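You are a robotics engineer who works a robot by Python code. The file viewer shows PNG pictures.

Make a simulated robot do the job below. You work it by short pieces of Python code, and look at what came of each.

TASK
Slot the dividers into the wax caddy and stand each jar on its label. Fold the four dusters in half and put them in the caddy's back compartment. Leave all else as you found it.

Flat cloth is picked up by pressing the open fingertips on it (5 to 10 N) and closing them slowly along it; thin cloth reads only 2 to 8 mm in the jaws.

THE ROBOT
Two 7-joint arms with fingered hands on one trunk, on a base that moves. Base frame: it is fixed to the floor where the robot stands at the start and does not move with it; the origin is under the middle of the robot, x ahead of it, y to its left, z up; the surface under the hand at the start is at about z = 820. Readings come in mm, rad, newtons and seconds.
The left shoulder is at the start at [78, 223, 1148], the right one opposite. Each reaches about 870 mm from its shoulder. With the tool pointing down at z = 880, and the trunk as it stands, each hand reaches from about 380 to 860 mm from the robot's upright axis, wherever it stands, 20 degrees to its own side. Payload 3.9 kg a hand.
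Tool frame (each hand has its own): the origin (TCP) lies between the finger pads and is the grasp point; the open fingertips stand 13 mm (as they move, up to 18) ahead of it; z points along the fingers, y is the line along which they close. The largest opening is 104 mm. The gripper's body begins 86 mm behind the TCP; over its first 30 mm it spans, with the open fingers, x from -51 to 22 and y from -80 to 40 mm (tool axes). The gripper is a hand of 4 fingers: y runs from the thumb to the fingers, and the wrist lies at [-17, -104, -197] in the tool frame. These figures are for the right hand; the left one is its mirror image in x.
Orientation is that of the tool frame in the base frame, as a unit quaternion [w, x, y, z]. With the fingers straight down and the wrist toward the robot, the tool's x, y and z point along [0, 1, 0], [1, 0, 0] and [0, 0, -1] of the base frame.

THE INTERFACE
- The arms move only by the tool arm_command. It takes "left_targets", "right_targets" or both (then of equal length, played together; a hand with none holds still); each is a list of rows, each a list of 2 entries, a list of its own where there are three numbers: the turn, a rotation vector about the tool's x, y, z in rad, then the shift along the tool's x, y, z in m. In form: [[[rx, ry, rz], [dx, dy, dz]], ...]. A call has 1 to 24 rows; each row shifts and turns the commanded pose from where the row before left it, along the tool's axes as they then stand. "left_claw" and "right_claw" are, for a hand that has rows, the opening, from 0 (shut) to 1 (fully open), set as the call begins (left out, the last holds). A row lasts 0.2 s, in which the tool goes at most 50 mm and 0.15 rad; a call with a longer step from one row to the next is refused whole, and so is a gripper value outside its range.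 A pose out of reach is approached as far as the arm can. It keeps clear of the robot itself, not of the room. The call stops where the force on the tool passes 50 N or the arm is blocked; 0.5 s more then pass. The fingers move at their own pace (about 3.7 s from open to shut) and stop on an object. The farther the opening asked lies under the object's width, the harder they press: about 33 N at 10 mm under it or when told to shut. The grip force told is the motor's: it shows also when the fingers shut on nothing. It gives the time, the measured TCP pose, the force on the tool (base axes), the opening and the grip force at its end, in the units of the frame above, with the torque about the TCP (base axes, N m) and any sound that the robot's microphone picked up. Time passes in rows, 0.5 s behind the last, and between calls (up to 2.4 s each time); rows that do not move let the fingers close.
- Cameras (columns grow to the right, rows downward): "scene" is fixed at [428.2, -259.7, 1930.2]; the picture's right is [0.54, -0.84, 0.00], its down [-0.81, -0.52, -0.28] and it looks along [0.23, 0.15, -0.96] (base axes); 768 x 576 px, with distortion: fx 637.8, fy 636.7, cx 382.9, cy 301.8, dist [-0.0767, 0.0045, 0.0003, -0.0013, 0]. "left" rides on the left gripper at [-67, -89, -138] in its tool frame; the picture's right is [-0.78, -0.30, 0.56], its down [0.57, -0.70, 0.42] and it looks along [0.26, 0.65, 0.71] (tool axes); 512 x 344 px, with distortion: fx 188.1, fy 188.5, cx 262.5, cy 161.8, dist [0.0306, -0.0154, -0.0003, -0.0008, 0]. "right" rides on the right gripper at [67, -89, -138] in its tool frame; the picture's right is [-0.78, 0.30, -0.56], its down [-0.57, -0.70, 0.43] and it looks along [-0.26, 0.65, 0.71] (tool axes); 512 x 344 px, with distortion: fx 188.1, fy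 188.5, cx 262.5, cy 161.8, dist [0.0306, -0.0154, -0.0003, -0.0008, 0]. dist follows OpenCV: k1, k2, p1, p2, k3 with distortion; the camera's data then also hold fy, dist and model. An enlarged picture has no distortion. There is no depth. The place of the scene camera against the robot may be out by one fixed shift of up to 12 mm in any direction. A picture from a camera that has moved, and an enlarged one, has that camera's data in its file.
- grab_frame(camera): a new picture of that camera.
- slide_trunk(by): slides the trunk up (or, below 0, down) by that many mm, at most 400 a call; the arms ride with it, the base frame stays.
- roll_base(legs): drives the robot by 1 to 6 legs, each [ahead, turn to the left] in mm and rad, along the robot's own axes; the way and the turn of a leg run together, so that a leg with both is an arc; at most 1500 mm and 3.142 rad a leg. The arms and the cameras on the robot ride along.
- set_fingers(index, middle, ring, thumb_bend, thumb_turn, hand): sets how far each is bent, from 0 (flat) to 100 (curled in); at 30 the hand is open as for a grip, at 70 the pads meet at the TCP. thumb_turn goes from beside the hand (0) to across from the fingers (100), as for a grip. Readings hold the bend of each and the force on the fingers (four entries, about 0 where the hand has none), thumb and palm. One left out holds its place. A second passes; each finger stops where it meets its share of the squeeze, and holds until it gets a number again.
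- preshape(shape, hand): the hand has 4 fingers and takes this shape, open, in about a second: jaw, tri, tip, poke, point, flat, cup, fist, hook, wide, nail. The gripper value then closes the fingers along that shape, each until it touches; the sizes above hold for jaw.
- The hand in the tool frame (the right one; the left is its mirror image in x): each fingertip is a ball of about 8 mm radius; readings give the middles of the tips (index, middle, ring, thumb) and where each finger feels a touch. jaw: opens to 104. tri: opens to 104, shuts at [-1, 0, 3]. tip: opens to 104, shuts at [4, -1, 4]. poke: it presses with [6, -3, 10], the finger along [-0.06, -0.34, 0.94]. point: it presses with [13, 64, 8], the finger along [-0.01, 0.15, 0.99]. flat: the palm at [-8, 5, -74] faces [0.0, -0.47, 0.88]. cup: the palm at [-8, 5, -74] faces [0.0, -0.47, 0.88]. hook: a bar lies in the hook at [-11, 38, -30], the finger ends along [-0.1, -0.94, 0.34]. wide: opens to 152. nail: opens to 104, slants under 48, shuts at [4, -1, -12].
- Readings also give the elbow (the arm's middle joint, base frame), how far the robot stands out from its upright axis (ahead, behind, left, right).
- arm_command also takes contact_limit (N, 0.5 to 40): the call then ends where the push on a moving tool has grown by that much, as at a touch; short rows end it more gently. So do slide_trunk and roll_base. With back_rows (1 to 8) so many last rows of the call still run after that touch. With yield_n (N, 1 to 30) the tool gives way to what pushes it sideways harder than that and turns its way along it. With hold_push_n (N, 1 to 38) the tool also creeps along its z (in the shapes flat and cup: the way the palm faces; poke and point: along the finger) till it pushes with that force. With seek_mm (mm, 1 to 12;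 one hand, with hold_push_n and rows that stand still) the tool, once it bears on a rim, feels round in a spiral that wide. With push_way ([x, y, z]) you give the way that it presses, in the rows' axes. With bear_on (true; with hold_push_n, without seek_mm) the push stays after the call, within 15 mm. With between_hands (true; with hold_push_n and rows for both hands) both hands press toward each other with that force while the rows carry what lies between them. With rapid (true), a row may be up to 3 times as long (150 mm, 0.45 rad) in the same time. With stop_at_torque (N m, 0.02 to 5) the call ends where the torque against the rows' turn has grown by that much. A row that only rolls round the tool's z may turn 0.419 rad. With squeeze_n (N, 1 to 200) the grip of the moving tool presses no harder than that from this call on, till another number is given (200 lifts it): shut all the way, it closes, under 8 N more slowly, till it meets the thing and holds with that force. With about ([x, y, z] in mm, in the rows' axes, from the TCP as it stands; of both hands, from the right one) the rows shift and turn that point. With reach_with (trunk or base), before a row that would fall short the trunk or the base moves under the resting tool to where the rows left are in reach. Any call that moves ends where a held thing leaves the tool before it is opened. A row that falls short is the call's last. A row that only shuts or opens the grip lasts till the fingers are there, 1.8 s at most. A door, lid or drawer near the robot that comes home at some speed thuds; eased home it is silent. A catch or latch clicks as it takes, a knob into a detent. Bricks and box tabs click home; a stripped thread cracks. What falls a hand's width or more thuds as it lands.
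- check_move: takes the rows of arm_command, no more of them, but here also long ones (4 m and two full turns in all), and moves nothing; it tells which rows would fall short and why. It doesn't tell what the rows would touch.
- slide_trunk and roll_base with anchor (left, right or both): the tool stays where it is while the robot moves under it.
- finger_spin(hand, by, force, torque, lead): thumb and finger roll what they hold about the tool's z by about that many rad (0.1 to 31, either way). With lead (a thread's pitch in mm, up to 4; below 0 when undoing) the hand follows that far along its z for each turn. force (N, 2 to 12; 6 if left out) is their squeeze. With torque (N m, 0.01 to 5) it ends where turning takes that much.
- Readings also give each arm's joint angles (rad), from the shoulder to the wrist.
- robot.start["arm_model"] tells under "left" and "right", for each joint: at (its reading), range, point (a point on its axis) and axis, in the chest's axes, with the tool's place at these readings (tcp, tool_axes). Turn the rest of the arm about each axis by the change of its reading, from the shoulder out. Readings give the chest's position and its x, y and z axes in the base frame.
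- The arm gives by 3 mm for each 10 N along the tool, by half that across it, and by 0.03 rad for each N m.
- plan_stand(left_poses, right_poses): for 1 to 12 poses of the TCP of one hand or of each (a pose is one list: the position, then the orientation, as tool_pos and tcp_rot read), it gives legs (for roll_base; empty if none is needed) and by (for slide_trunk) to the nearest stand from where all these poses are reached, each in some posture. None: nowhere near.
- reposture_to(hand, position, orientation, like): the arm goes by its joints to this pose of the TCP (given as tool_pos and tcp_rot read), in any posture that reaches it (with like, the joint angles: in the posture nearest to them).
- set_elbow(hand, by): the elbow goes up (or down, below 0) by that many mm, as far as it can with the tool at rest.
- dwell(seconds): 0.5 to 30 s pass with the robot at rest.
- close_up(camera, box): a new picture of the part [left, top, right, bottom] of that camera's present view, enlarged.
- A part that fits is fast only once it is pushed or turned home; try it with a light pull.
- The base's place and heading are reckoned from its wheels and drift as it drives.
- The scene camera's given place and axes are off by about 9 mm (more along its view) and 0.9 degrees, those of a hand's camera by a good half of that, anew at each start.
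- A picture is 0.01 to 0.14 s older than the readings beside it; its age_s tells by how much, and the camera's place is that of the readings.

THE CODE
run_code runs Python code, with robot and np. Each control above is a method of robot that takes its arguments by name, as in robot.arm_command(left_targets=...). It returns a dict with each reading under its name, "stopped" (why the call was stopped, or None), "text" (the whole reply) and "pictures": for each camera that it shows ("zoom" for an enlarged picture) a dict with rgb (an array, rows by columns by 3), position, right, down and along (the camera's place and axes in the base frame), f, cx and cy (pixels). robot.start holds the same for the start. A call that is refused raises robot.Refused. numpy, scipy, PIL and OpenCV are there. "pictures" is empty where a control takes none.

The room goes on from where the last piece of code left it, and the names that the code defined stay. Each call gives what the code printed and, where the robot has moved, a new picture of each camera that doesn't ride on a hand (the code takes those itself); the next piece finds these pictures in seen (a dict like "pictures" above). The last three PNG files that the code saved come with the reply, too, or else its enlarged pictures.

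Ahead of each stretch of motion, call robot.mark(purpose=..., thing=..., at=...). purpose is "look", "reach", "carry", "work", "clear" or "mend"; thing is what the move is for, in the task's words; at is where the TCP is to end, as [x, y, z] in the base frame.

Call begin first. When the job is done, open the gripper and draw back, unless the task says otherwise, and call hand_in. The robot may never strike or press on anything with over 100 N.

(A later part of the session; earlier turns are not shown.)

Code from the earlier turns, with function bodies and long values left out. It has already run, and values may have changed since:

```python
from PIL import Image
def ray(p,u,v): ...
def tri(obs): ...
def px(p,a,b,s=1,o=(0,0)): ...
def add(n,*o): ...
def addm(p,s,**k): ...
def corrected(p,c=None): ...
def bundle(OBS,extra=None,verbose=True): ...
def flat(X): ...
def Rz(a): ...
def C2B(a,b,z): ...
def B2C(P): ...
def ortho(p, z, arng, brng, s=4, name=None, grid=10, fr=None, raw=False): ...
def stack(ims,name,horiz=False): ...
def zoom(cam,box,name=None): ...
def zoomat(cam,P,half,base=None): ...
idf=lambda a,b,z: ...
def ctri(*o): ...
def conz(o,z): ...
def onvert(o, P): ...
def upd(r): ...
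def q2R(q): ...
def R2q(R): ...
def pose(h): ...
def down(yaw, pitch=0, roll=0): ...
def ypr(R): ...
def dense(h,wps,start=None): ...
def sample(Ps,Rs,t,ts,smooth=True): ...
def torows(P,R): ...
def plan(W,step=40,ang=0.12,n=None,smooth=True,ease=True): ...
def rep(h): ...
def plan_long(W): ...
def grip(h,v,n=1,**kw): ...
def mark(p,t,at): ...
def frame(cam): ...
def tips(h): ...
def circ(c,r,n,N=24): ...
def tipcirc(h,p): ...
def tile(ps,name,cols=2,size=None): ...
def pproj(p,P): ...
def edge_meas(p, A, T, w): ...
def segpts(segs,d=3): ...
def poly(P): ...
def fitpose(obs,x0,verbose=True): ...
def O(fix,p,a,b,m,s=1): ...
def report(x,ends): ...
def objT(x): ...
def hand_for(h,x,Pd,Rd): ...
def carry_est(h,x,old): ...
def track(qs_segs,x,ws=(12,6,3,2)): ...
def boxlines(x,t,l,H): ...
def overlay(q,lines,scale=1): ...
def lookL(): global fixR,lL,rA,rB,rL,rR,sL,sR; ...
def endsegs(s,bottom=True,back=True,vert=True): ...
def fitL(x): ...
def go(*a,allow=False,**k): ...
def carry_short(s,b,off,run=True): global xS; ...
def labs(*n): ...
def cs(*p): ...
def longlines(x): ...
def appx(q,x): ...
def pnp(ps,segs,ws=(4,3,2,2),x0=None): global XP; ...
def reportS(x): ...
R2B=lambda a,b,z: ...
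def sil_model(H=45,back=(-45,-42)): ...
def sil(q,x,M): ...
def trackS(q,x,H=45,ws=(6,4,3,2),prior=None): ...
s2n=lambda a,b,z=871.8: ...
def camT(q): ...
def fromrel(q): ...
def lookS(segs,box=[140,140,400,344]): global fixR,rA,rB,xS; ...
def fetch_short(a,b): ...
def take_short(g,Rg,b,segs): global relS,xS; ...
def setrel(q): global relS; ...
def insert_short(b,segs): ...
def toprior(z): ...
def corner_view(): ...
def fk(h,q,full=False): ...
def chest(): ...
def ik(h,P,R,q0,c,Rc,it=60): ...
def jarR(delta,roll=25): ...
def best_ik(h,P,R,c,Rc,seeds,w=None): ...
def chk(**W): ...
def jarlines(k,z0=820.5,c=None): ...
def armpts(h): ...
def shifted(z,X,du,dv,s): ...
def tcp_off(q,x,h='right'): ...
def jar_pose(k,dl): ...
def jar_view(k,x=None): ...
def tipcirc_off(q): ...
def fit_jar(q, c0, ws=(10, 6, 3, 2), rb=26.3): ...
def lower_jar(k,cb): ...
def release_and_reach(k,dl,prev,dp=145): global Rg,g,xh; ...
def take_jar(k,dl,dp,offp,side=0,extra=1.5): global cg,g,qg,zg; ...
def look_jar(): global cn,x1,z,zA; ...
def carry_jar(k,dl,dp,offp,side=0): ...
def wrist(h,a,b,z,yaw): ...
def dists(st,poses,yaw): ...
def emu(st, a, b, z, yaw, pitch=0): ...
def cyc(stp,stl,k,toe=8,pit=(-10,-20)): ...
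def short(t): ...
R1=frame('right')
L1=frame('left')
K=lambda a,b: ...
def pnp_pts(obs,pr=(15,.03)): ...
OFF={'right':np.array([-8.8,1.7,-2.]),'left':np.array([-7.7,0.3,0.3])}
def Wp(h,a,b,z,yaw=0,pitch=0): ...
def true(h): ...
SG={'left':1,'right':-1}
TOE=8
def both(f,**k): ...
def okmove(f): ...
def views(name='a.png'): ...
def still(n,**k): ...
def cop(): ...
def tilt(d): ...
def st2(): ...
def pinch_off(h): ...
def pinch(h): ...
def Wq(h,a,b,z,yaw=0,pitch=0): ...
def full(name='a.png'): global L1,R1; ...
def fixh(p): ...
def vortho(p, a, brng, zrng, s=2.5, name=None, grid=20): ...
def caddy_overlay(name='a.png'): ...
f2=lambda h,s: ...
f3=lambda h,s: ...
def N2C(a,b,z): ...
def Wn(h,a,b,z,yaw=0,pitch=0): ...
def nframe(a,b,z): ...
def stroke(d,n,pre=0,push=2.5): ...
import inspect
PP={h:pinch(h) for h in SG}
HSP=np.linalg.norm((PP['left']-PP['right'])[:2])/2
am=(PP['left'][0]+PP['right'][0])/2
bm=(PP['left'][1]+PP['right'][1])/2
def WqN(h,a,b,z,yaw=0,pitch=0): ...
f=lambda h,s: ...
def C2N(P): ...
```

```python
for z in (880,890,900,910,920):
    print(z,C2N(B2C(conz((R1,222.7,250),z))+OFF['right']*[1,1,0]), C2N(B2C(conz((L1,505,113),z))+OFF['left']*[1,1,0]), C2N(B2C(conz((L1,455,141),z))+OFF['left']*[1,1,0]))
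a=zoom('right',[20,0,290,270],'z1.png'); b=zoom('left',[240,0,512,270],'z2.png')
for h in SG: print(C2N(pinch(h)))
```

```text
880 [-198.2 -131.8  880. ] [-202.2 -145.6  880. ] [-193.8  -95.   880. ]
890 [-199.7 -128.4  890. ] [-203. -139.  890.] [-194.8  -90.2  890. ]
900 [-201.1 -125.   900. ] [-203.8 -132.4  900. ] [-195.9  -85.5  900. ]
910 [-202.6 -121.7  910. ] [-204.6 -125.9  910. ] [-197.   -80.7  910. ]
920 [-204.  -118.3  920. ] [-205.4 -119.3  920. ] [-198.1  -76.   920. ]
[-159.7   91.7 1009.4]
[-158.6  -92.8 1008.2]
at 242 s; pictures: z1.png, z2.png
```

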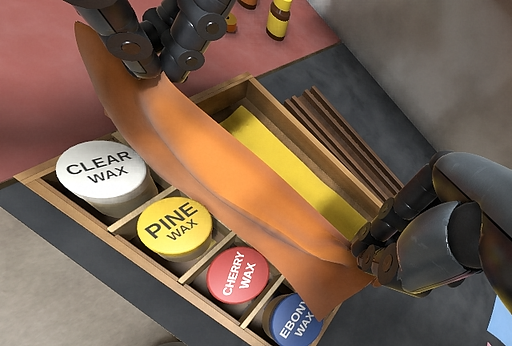

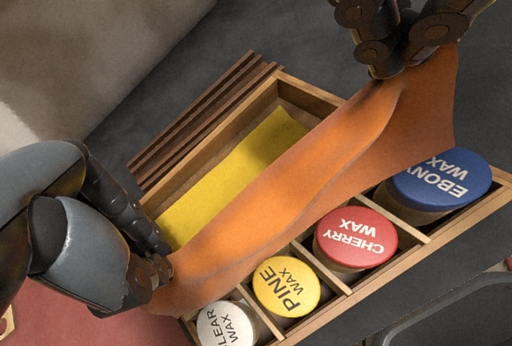

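```python
f=lambda h,s:[WqN(h,-153,s*HSP,972,-s*TOE,-9),WqN(h,-140,s*HSP,942,-s*TOE,-8),WqN(h,-100,s*HSP,906,-s*TOE,-6),WqN(h,-54,s*HSP,876,-s*TOE,-3)]
okmove(f)
mark('carry','orange duster',C2B(*N2C(-54,0,876)))
r=both(f,step=14)
full('a.png'); st2()
z=zoom('scene',[170,230,470,480],'z1.png')
```

```text
6 rows: every row is in reach
left fingertips at the last pose, as now bent (base frame): [[585.0, 41.0, 871.0], [577.0, 59.0, 874.0], [578.0, 78.0, 940.0], [572.0, 45.0, 874.0]]
right fingertips at the last pose, as now bent (base frame): [[618.0, -127.0, 873.0], [625.0, -143.0, 875.0], [625.0, -163.0, 943.0], [615.0, -135.0, 877.0]]
left [582.9  47.7 875.2] [4.78, 3.0, 0.04] F [0.1, 0.0, 0.0] M [-0.01, 0.02, 0.01] gap 0.0 grip 24.9 elb [155.1, 135.1, 998.9]
right [ 615.7 -135.   878.1] [20.2, 2.96, 0.03] F [-0.4, -0.3, -0.3] M [0.06, -0.06, 0.01] gap 0.0 grip 25.3 elb [508.1, -531.0, 1126.9]
["left joints allow a turn about the tool's z of: [3.491, -0.698]", "right joints allow a turn about the tool's z of: [1.047, -2.269]"]
left [-41.6  93.7 875.5] F [0.1, 0.0, 0.0] gap 0.0 grip 24.9 [0.0, 0.0, 0.0, 0.0, 0.0, 0.1] [[-6.5, 2.3, 4.5], [10.2, -3.6, 2.4], [29.7, -4.9, -63.5], [-1.5, -11.0, 2.8]] elb [-439.7  254.5  998.9]
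right [-42.4 -90.5 876.1] F [-0.4, -0.3, -0.3] gap 0.0 grip 25.3 [0.1, 0.1, 0.0, 0.1, 0.0, 0.0] [[6.9, 5.7, 5.1], [-10.9, 4.7, 3.1], [-30.5, -5.2, -63.9], [-0.3, -1.4, 1.0]] elb [-209.  -463.2 1126.9]
None 245.4
at 246 s; pictures: scene, a.png, z1.png
```

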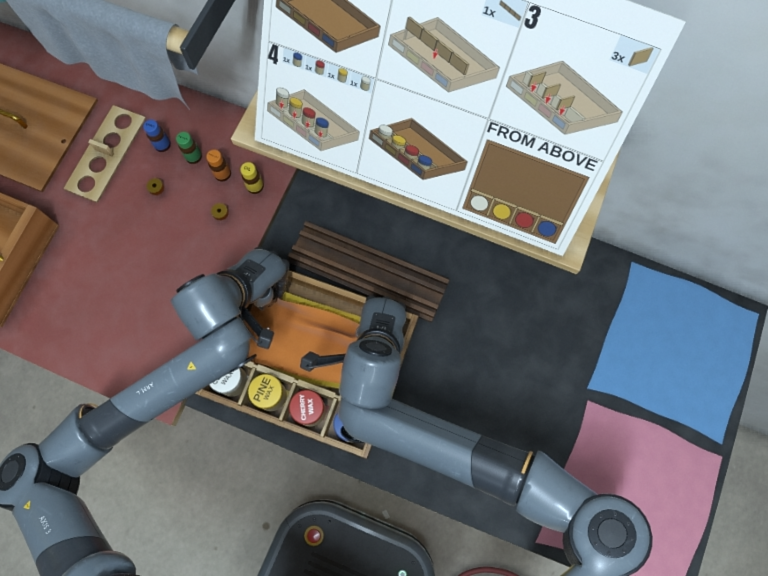

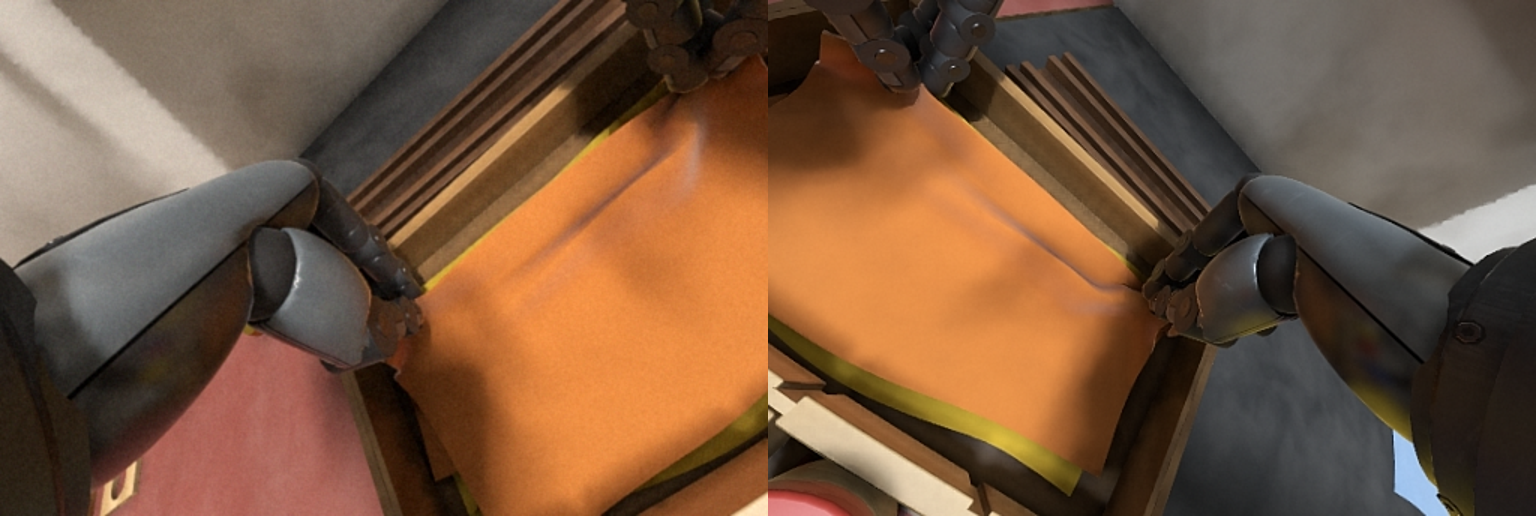

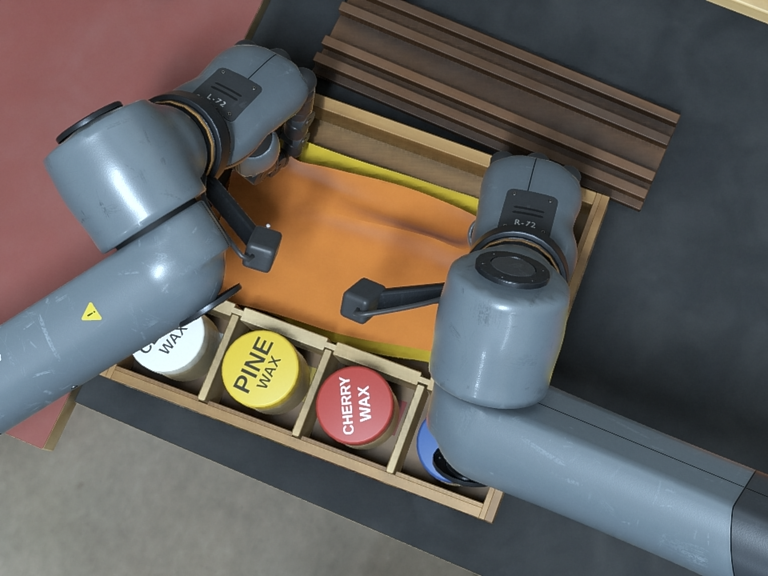

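```python
def nfr(h):
    return lambda a,b,z: C2B(*(N2C(a,b,z)-OFF[h]))
i1=ortho(L1,833,(-200,0),(-160,160),s=2.4,grid=20,fr=nfr('left'))
i2=ortho(R1,833,(-200,0),(-160,160),s=2.4,grid=20,fr=nfr('right'))
stack([i1,i2],'o1.png',True)
ortho(z,833,(-260,20),(-170,170),s=3,grid=20,fr=nframe,name='o2.png')
```

```text
at 246 s; pictures: o1.png, o2.png
```

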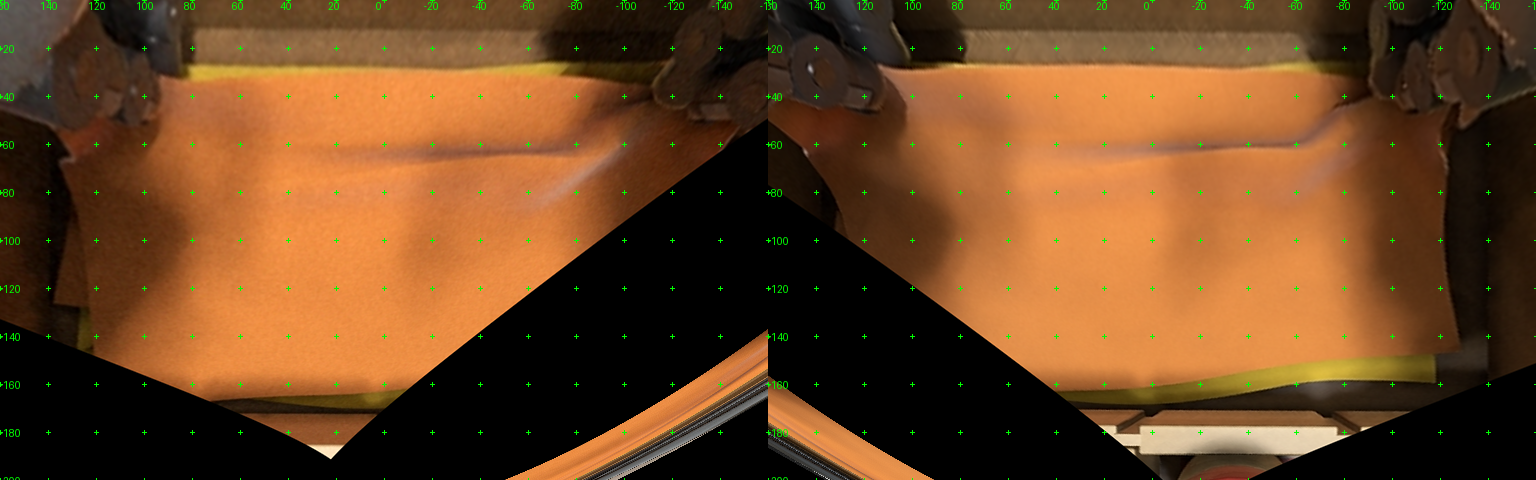

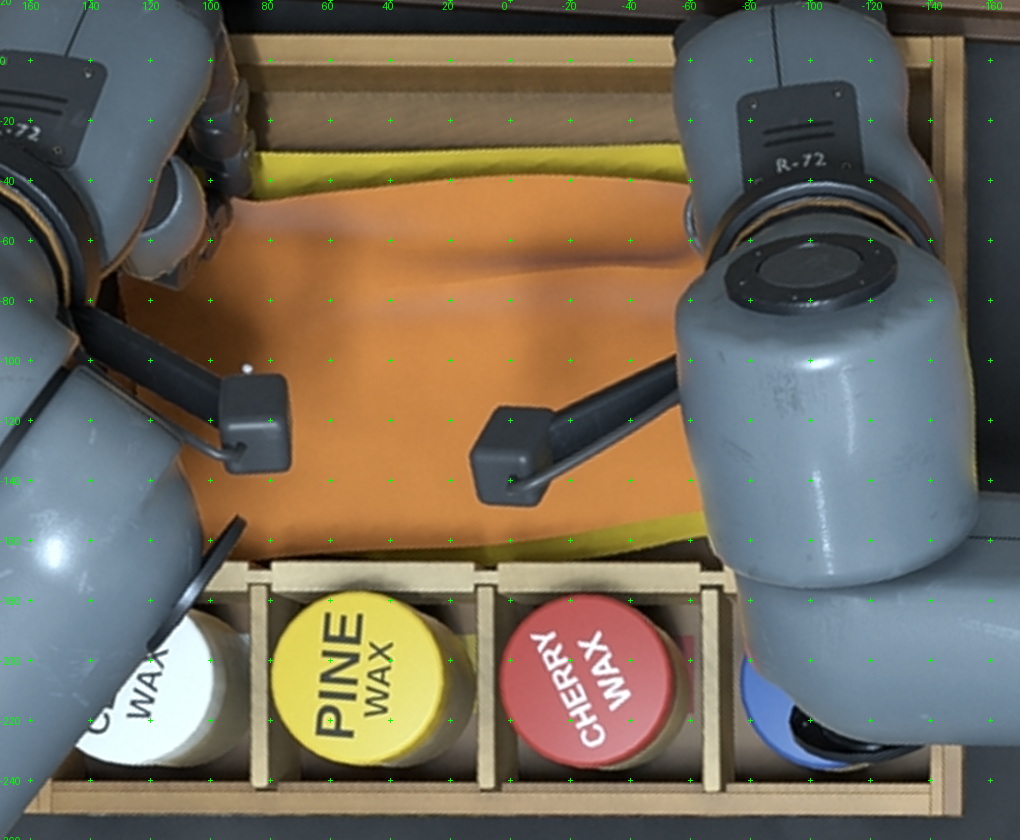

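```python
f=lambda h,s:[WqN(h,-45,s*HSP,915,-s*TOE,2),WqN(h,-28,s*HSP,960,-s*TOE,8),WqN(h,-20,s*HSP,985,-s*TOE,12)]
okmove(f)
both(lambda h,s:[WqN(h,-20,s*HSP,985,-s*TOE,12),WqN(h,-35,s*HSP,928,-s*TOE,12),WqN(h,-112,s*HSP,876,-s*TOE,5)],check=True)
mark('mend','orange duster',C2B(*N2C(-20,0,985)))
r=both(f,step=14)
full('a.png'); st2()
z=zoom('scene',[170,200,470,450],'z1.png')
```

```text
4 rows: every row is in reach
left fingertips at the last pose, as now bent (base frame): [[619.0, 48.0, 983.0], [611.0, 66.0, 984.0], [595.0, 84.0, 1048.0], [606.0, 52.0, 982.0]]
right fingertips at the last pose, as now bent (base frame): [[654.0, -118.0, 983.0], [660.0, -135.0, 985.0], [644.0, -161.0, 1048.0], [650.0, -127.0, 985.0]]
9 rows: every row is in reach
left fingertips at the last pose, as now bent (base frame): [[529.0, 28.0, 873.0], [522.0, 46.0, 874.0], [513.0, 64.0, 940.0], [516.0, 32.0, 874.0]]
right fingertips at the last pose, as now bent (base frame): [[563.0, -139.0, 874.0], [569.0, -156.0, 876.0], [561.0, -179.0, 942.0], [560.0, -148.0, 877.0]]
left [616.5  54.9 986.4] [4.72, -12.1, 0.07] F [-0.1, -0.3, 0.1] M [0.03, 0.01, 0.03] gap 0.0 grip 25.0 elb [163.1, 142.1, 1011.1]
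right [ 650.6 -127.   987. ] [20.66, -11.85, -0.18] F [-0.4, -0.3, -0.2] M [0.06, -0.04, 0.01] gap 0.0 grip 24.6 elb [510.1, -542.8, 1169.0]
["left joints allow a turn about the tool's z of: [3.665, -0.698]", "right joints allow a turn about the tool's z of: [1.222, -2.618]"]
left [ -7.2  94.9 986.7] F [-0.1, -0.3, 0.1] gap 0.0 grip 25.0 [0.1, 0.0, 0.1, 0.0, 0.0, 0.0] [[-6.5, 2.3, 4.5], [10.2, -3.6, 2.4], [29.7, -4.9, -63.5], [-1.5, -11.0, 2.8]] elb [-430.6  260.  1011.1]
right [ -6.7 -88.8 985. ] F [-0.4, -0.3, -0.2] gap 0.0 grip 24.6 [0.0, 0.1, 0.1, 0.1, 0.0, 0.1] [[6.9, 5.7, 5.1], [-10.9, 4.7, 3.1], [-30.5, -5.2, -63.9], [-0.3, -1.4, 1.0]] elb [-209.1 -475.2 1169. ]
None 248.0
at 249 s; pictures: scene, a.png, z1.png
```

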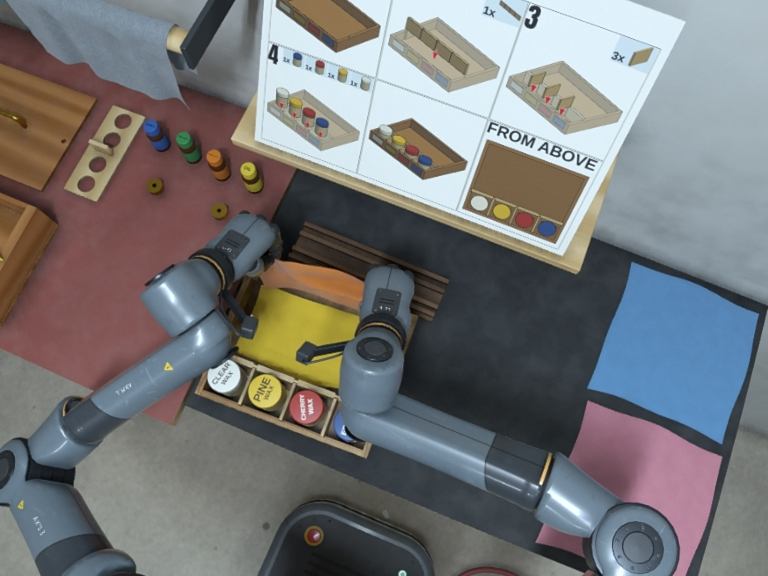

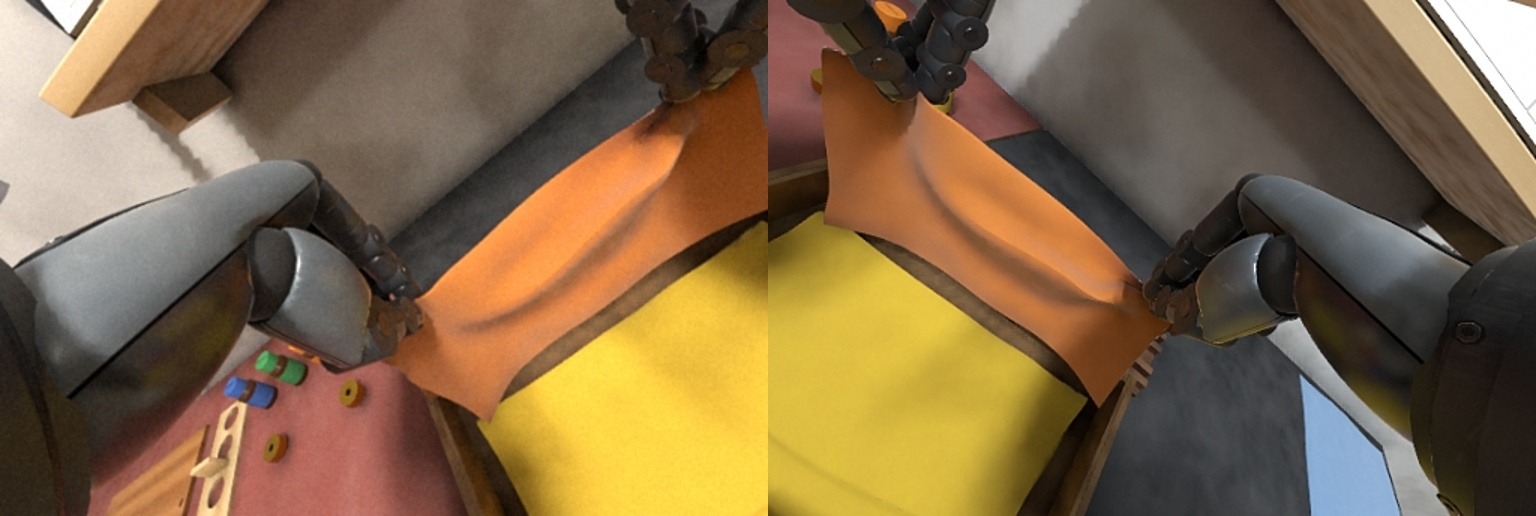

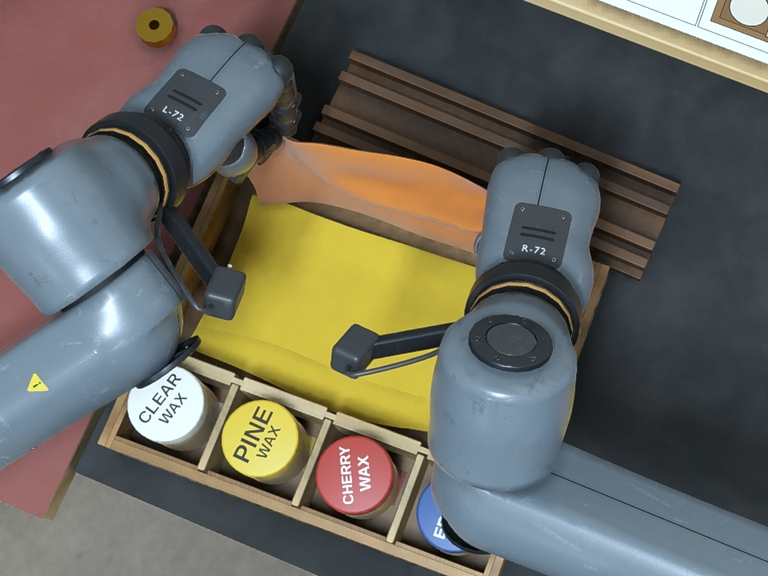

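```python
def hray(p,u,v):
    o,d=ray(corrected(p),u,v); off=OFF[p['cam']] if p['cam'] in OFF else np.zeros(3)
    def c(P):
        P=np.asarray(B2C(P),float)+off;oo=np.array(N2C(0,0,0));ea=np.array(N2C(1,0,0))-oo;eb=np.array(N2C(0,1,0))-oo
        return np.array([(P-oo)@ea,(P-oo)@eb,P[2]])
    O=c(o);D=c(o+500*d/np.linalg.norm(d))-O;return O,D/np.linalg.norm(D)
def tri2(*obs):
    A=np.zeros((3,3));b=np.zeros(3);rs=[hray(*o) for o in obs]
    for o,d in rs: M=np.eye(3)-np.outer(d,d);A+=M;b+=M@o
    P=np.linalg.solve(A,b);return np.round(P,1),[round(float(np.linalg.norm(np.cross(P-o,d))),1) for o,d in rs]
def atz(p,u,v,z):
    o,d=hray(p,u,v);return np.round(o+d*(z-o[2])/d[2],1)
print(tri2((L1,328,280.7),(R1,37.3,149.3)),tri2((L1,328,280.7),(z,261,204)))
for zz in (870,880,890,900): print(atz(R1,220,272,zz), atz(L1,511,141,zz),atz(L1,470,158,zz),atz(L1,400,207,zz),atz(R1,150,208,zz))
```

```text
(array([-45.6, 109.9, 853.4]), [0.0, 0.0]) (array([-37.5, 118.3, 831.4]), [2.4, 2.4])
[ -45.5 -127.1  870. ] [ -41.9 -116.9  870. ] [-32.5 -84.9 870. ] [-32.4  -4.  870. ] [-33.8 -15.2 870. ]
[ -50.  -123.4  880. ] [ -45.8 -110.   880. ] [-36.8 -79.4 880. ] [-36.7  -2.  880. ] [-38.8 -16.4 880. ]
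[ -54.4 -119.7  890. ] [ -49.7 -103.2  890. ] [-41.1 -74.  890. ] [-41.   0. 890.] [-43.7 -17.5 890. ]
[ -58.8 -116.1  900. ] [-53.6 -96.3 900. ] [-45.4 -68.5 900. ] [-45.3   2.  900. ] [-48.6 -18.6 900. ]
at 249 s; pictures: none, as the robot has not moved
```

```python
def pair(L,R,pitch,D=2*HSP-1,b0=0):
    hb=np.sqrt(D**2-(L[0]-R[0])**2-(L[1]-R[1])**2)/2
    yw=-np.degrees(np.arctan2(L[0]-R[0],2*hb))*0.5
    return {'left':WqN('left',L[0],b0+hb,L[1],-TOE+yw,pitch),'right':WqN('right',R[0],b0-hb,R[1],TOE+yw,pitch)}
def seq(T): return lambda h,s:[t[h] for t in T]
T=[pair((-6,962),(-6,950),12),pair((-30,950),(-3,926),12),pair((-48,930),(-45,924),12)]
okmove(seq(T))
mark('mend','orange duster',C2B(*N2C(-46,0,927)))
r=both(seq(T),step=10)
full('a.png'); st2()
z=zoom('scene',[170,200,470,450],'z1.png')
```

```text
4 rows: every row is in reach
left fingertips at the last pose, as now bent (base frame): [[592.0, 41.0, 927.0], [584.0, 58.0, 928.0], [568.0, 76.0, 992.0], [578.0, 45.0, 927.0]]
right fingertips at the last pose, as now bent (base frame): [[628.0, -124.0, 922.0], [635.0, -141.0, 924.0], [619.0, -167.0, 987.0], [625.0, -133.0, 924.0]]
left [588.9  47.8 930.8] [4.65, -12.19, -0.01] F [0.2, 0.1, 0.5] M [0.0, 0.08, 0.01] gap 0.0 grip 24.7 elb [121.1, 131.8, 991.1]
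right [ 625.4 -132.5  925.3] [21.19, -11.68, 0.21] F [0.0, -0.3, -0.3] M [0.07, -0.01, 0.03] gap 0.0 grip 24.5 elb [509.1, -548.0, 1139.1]
["left joints allow a turn about the tool's z of: [3.84, -0.698]", "right joints allow a turn about the tool's z of: [1.222, -1.047]"]
left [-35.6  92.8 931.1] F [0.2, 0.1, 0.5] gap 0.0 grip 24.7 [0.0, 0.0, 0.0, 0.1, 0.1, 0.0] [[-6.5, 2.3, 4.5], [10.2, -3.6, 2.4], [29.7, -4.9, -63.5], [-1.5, -11.0, 2.8]] elb [-473.7  257.2  991.1]
right [-32.4 -89.8 923.3] F [0.0, -0.3, -0.3] gap 0.0 grip 24.5 [0.0, 0.0, 0.1, 0.0, 0.1, 0.0] [[6.9, 5.7, 5.1], [-10.9, 4.7, 3.1], [-30.5, -5.2, -63.9], [-0.3, -1.4, 1.0]] elb [-211.  -480.1 1139.1]
None 251.6
at 252 s; pictures: scene, a.png, z1.png
```

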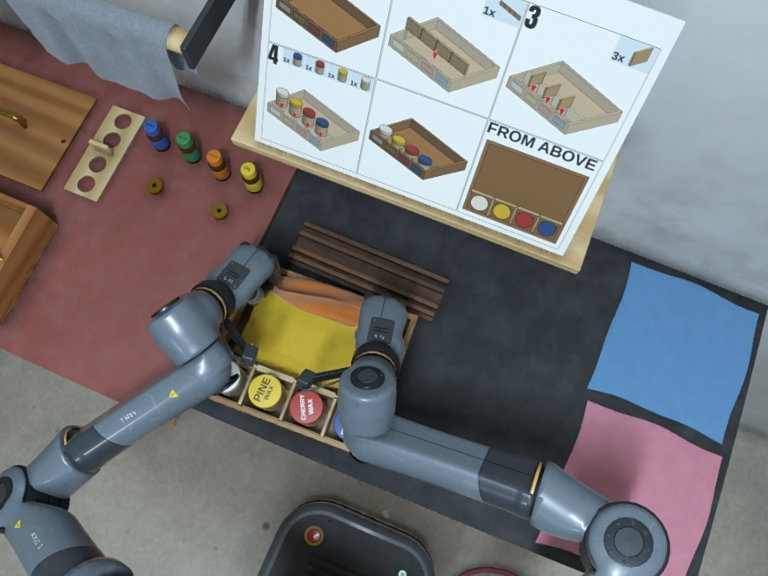

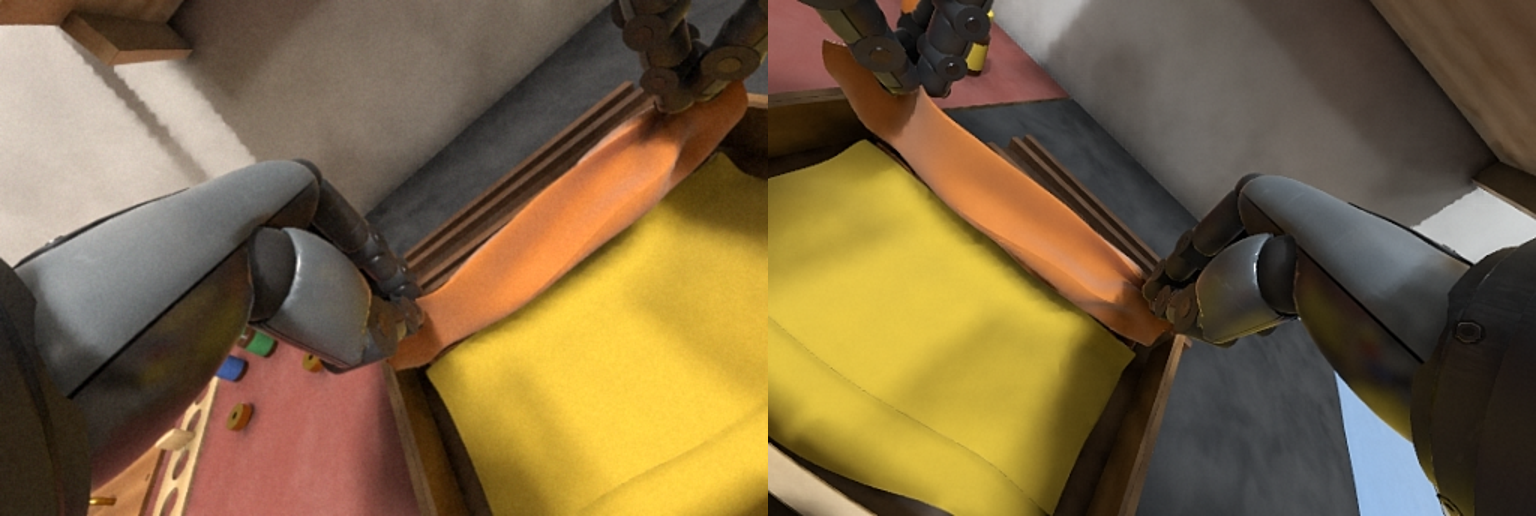

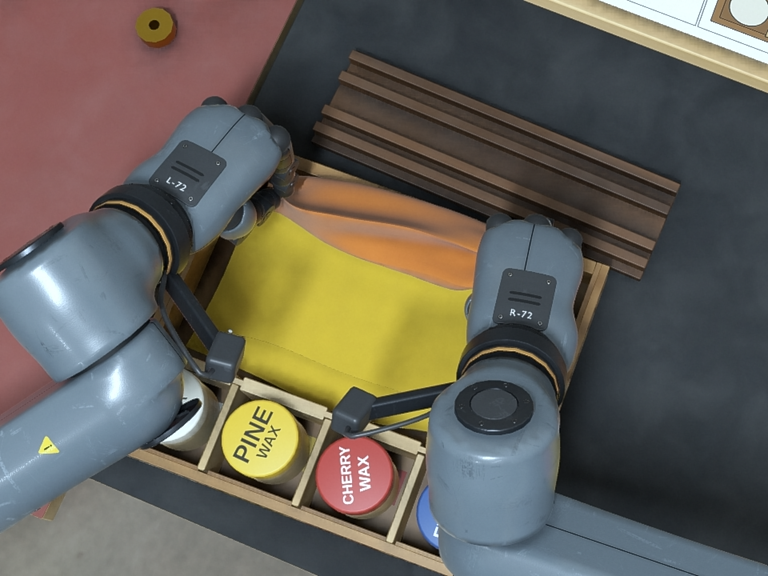

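```python
a=zoom('left',[380,30,512,150]);b=zoom('right',[20,20,152,140]);c=zoom('left',[240,170,340,270]);d=zoom('right',[190,160,300,260])
stack([Image.fromarray(p['rgb']).resize((600,520),Image.BICUBIC) for p in(a,b)],'z1.png',True)
stack([Image.fromarray(p['rgb']).resize((600,520),Image.BICUBIC) for p in(c,d)],'z2.png',True)
z=zoom('scene',[250,240,390,345]); ortho(z,864,(-100,40),(-150,150),s=4,grid=20,fr=nframe,name='o2.png')
```

```text
at 252 s; pictures: z1.png, z2.png, o2.png
```

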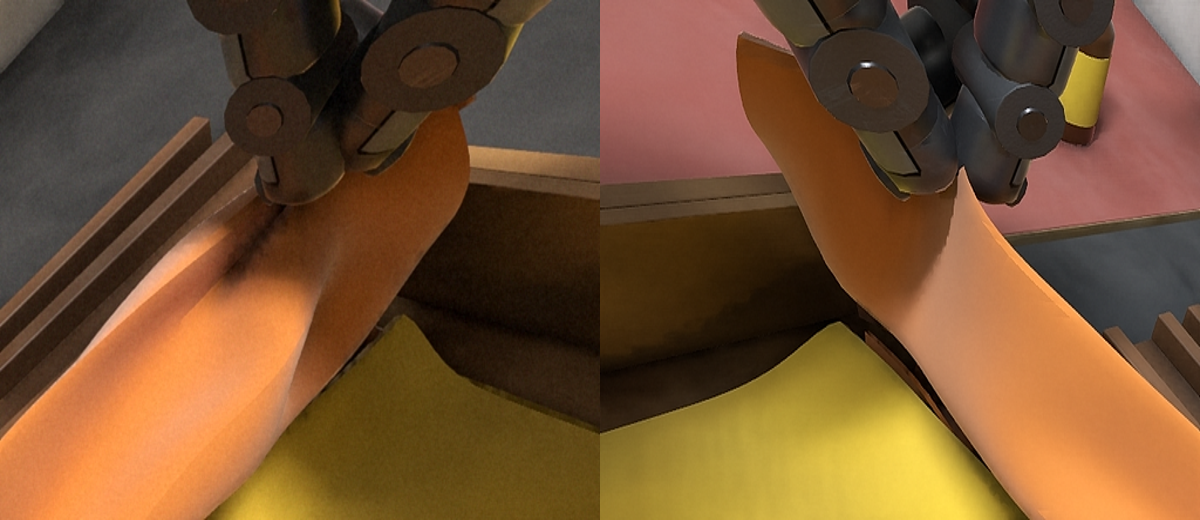

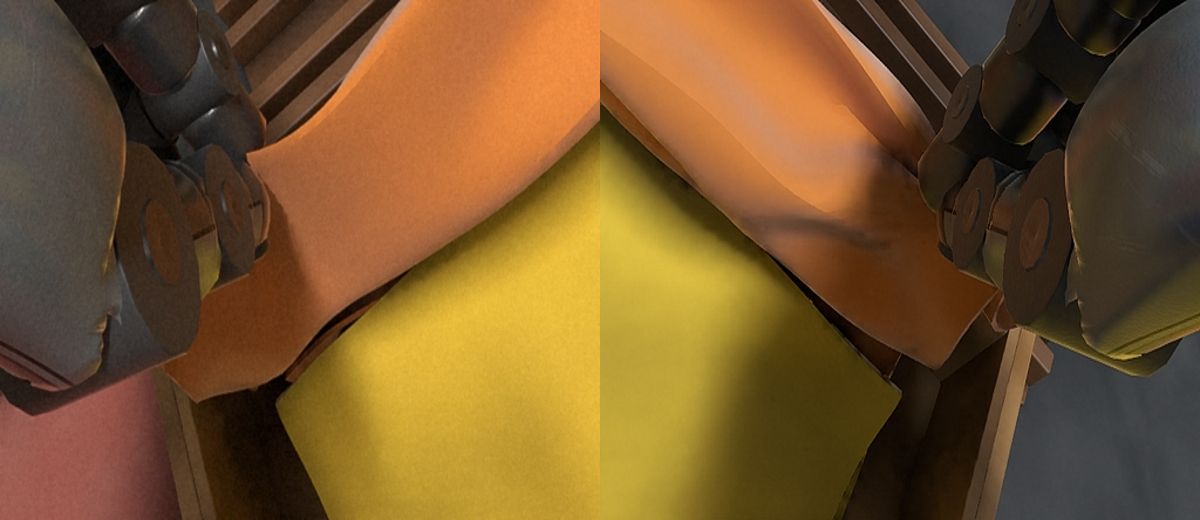

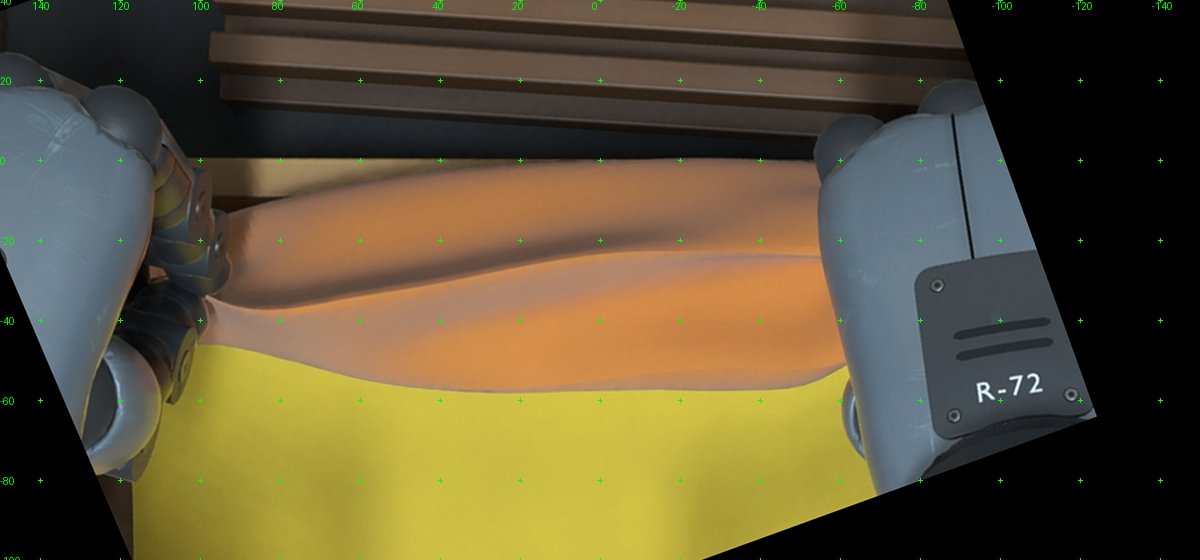

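```python
T=[pair((-76,916),(-77,918),10),pair((-100,896),(-103,898),7),pair((-116,872),(-119,872),4)]
okmove(seq(T))
mark('carry','orange duster',C2B(*N2C(-117,0,872)))
r=both(seq(T),step=10)
full('a.png'); st2()
z=zoom('scene',[200,230,440,410]); ortho(z,833,(-200,20),(-170,170),s=3.5,grid=20,fr=nframe,name='o2.png')
```

```text
3 rows: every row is in reach
left fingertips at the last pose, as now bent (base frame): [[525.0, 26.0, 868.0], [517.0, 43.0, 870.0], [511.0, 62.0, 936.0], [511.0, 30.0, 870.0]]
right fingertips at the last pose, as now bent (base frame): [[556.0, -140.0, 869.0], [562.0, -157.0, 871.0], [555.0, -179.0, 937.0], [553.0, -148.0, 872.0]]
left [522.5  32.5 871.8] [4.3, -3.72, -0.14] F [0.1, 0.0, 0.3] M [-0.01, 0.04, 0.01] gap 0.0 grip 24.9 elb [72.0, 123.9, 988.9]
right [ 554.1 -148.5  873.5] [20.05, -4.23, -0.25] F [-0.3, 0.0, 0.0] M [0.03, -0.04, 0.01] gap 0.0 grip 25.1 elb [505.9, -546.1, 1113.1]
["left joints allow a turn about the tool's z of: [3.84, -0.698]", "right joints allow a turn about the tool's z of: [1.571, -1.222]"]
left [-103.7   89.3  872.1] F [0.1, 0.0, 0.3] gap 0.0 grip 24.9 [0.0, 0.0, 0.1, 0.0, 0.0, 0.0] [[-6.5, 2.3, 4.5], [10.2, -3.6, 2.4], [29.7, -4.9, -63.5], [-1.5, -11.0, 2.8]] elb [-523.5  258.1  988.9]
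right [-105.4  -93.   871.5] F [-0.3, 0.0, 0.0] gap 0.0 grip 25.1 [0.0, 0.0, 0.1, 0.1, 0.1, 0.0] [[6.9, 5.7, 5.1], [-11.0, 6.4, 2.8], [-30.5, -5.2, -63.9], [-0.3, -1.4, 1.0]] elb [-213.9 -477.7 1113.1]
None 254.4
at 254 s; pictures: scene, a.png, o2.png
```

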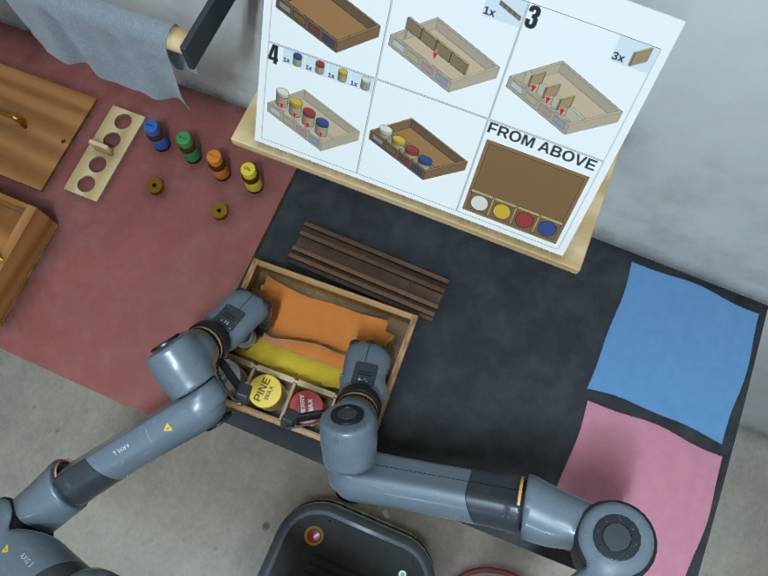

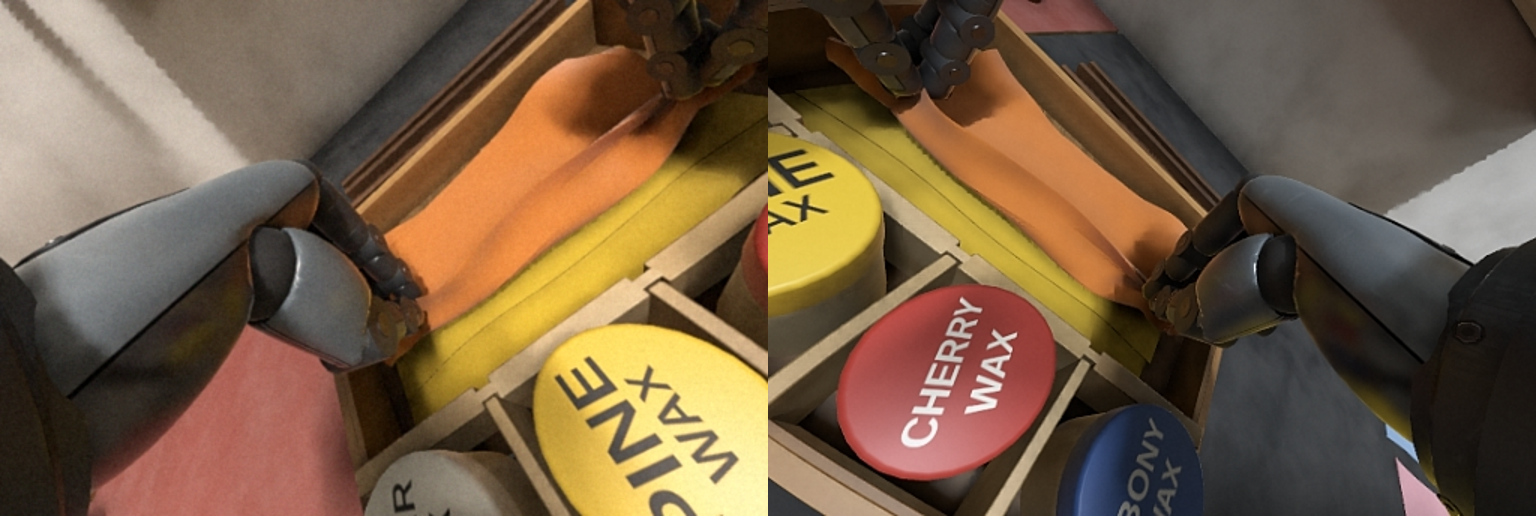

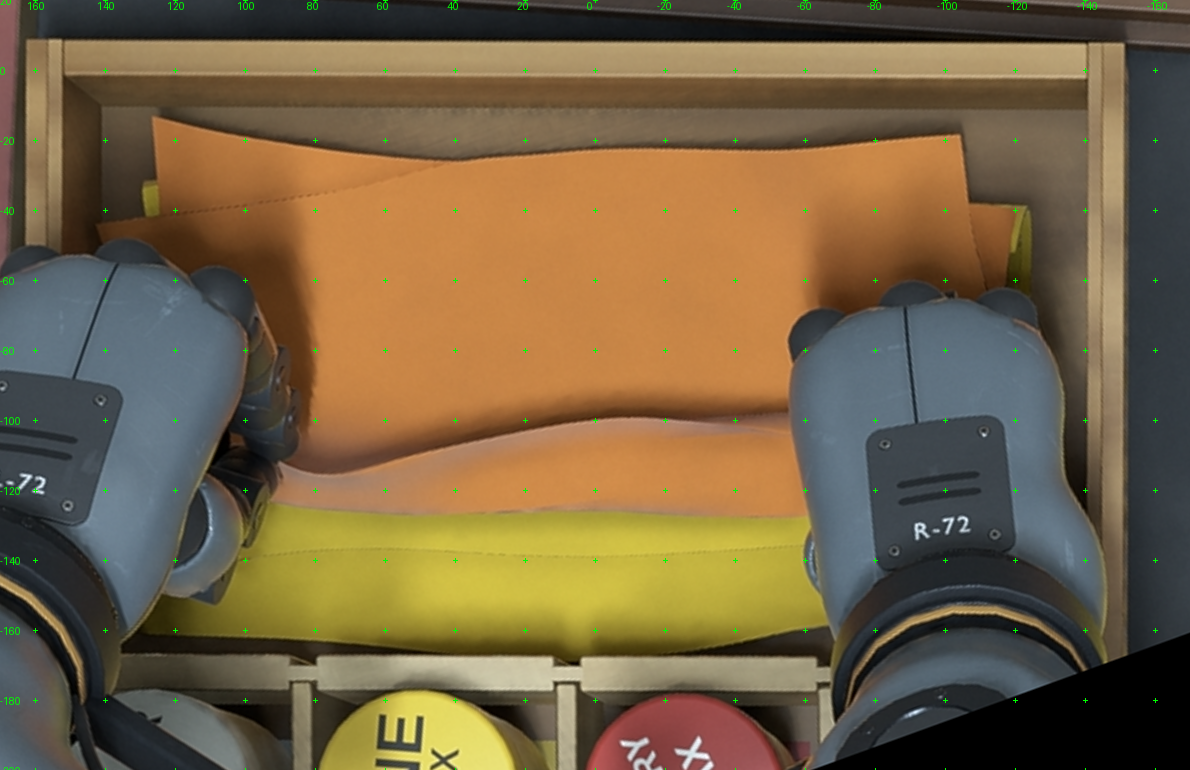

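```python
def pairR(L,R,pitch,D=2*HSP-1,bR=-92):
    hb=np.sqrt(D**2-(L[0]-R[0])**2-(L[1]-R[1])**2)/2
    return pair(L,R,pitch,D,b0=bR+hb)
T=[pairR((-80,905),(-100,895),8),pairR((-45,924),(-72,910),12),pairR((-24,924),(-58,914),12),pairR((-27,914),(-60,912),12),pairR((-56,904),(-82,904),10),pairR((-79,886),(-103,889),7),pairR((-90,868),(-116,870),4)]
okmove(seq(T))
mark('mend','orange duster',C2B(*N2C(-103,0,869)))
r=both(seq(T),step=11)
full('a.png'); st2()
z=zoom('scene',[200,230,440,410]); ortho(z,833,(-200,20),(-170,170),s=3.5,grid=20,fr=nframe,name='o2.png')
```

```text
6 rows: every row is in reach
left fingertips at the last pose, as now bent (base frame): [[551.0, 29.0, 865.0], [545.0, 47.0, 866.0], [539.0, 66.0, 932.0], [538.0, 34.0, 866.0]]
right fingertips at the last pose, as now bent (base frame): [[559.0, -140.0, 867.0], [565.0, -157.0, 869.0], [555.0, -180.0, 935.0], [555.0, -148.0, 871.0]]
left [548.   36.3 868.4] [0.41, -3.97, -0.1] F [0.2, -0.1, 0.1] M [0.0, 0.04, 0.02] gap 0.0 grip 24.8 elb [93.9, 130.8, 993.9]
right [ 555.5 -147.7  872. ] [16.51, -4.03, 0.15] F [-0.1, -0.1, 0.0] M [0.04, -0.02, 0.02] gap 0.0 grip 24.7 elb [506.0, -540.0, 1111.9]
["left joints allow a turn about the tool's z of: [3.665, -0.698]", "right joints allow a turn about the tool's z of: [1.396, -1.222]"]
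left [-77.9  88.6 868.7] F [0.2, -0.1, 0.1] gap 0.0 grip 24.8 [0.0, 0.0, 0.0, 0.0, 0.0, 0.0] [[-6.5, 2.3, 4.5], [10.2, -3.6, 2.4], [29.7, -4.9, -63.5], [-1.5, -11.0, 2.8]] elb [-500.7  261.   993.9]
right [-103.9  -92.5  870. ] F [-0.1, -0.1, 0.0] gap 0.0 grip 24.7 [0.0, 0.1, 0.0, 0.0, 0.0, 0.1] [[6.9, 5.7, 5.1], [-11.0, 6.4, 2.8], [-30.5, -5.2, -63.9], [-0.3, -1.4, 1.0]] elb [-212.7 -471.7 1111.9]
None 259.2
at 259 s; pictures: scene, a.png, o2.png
```

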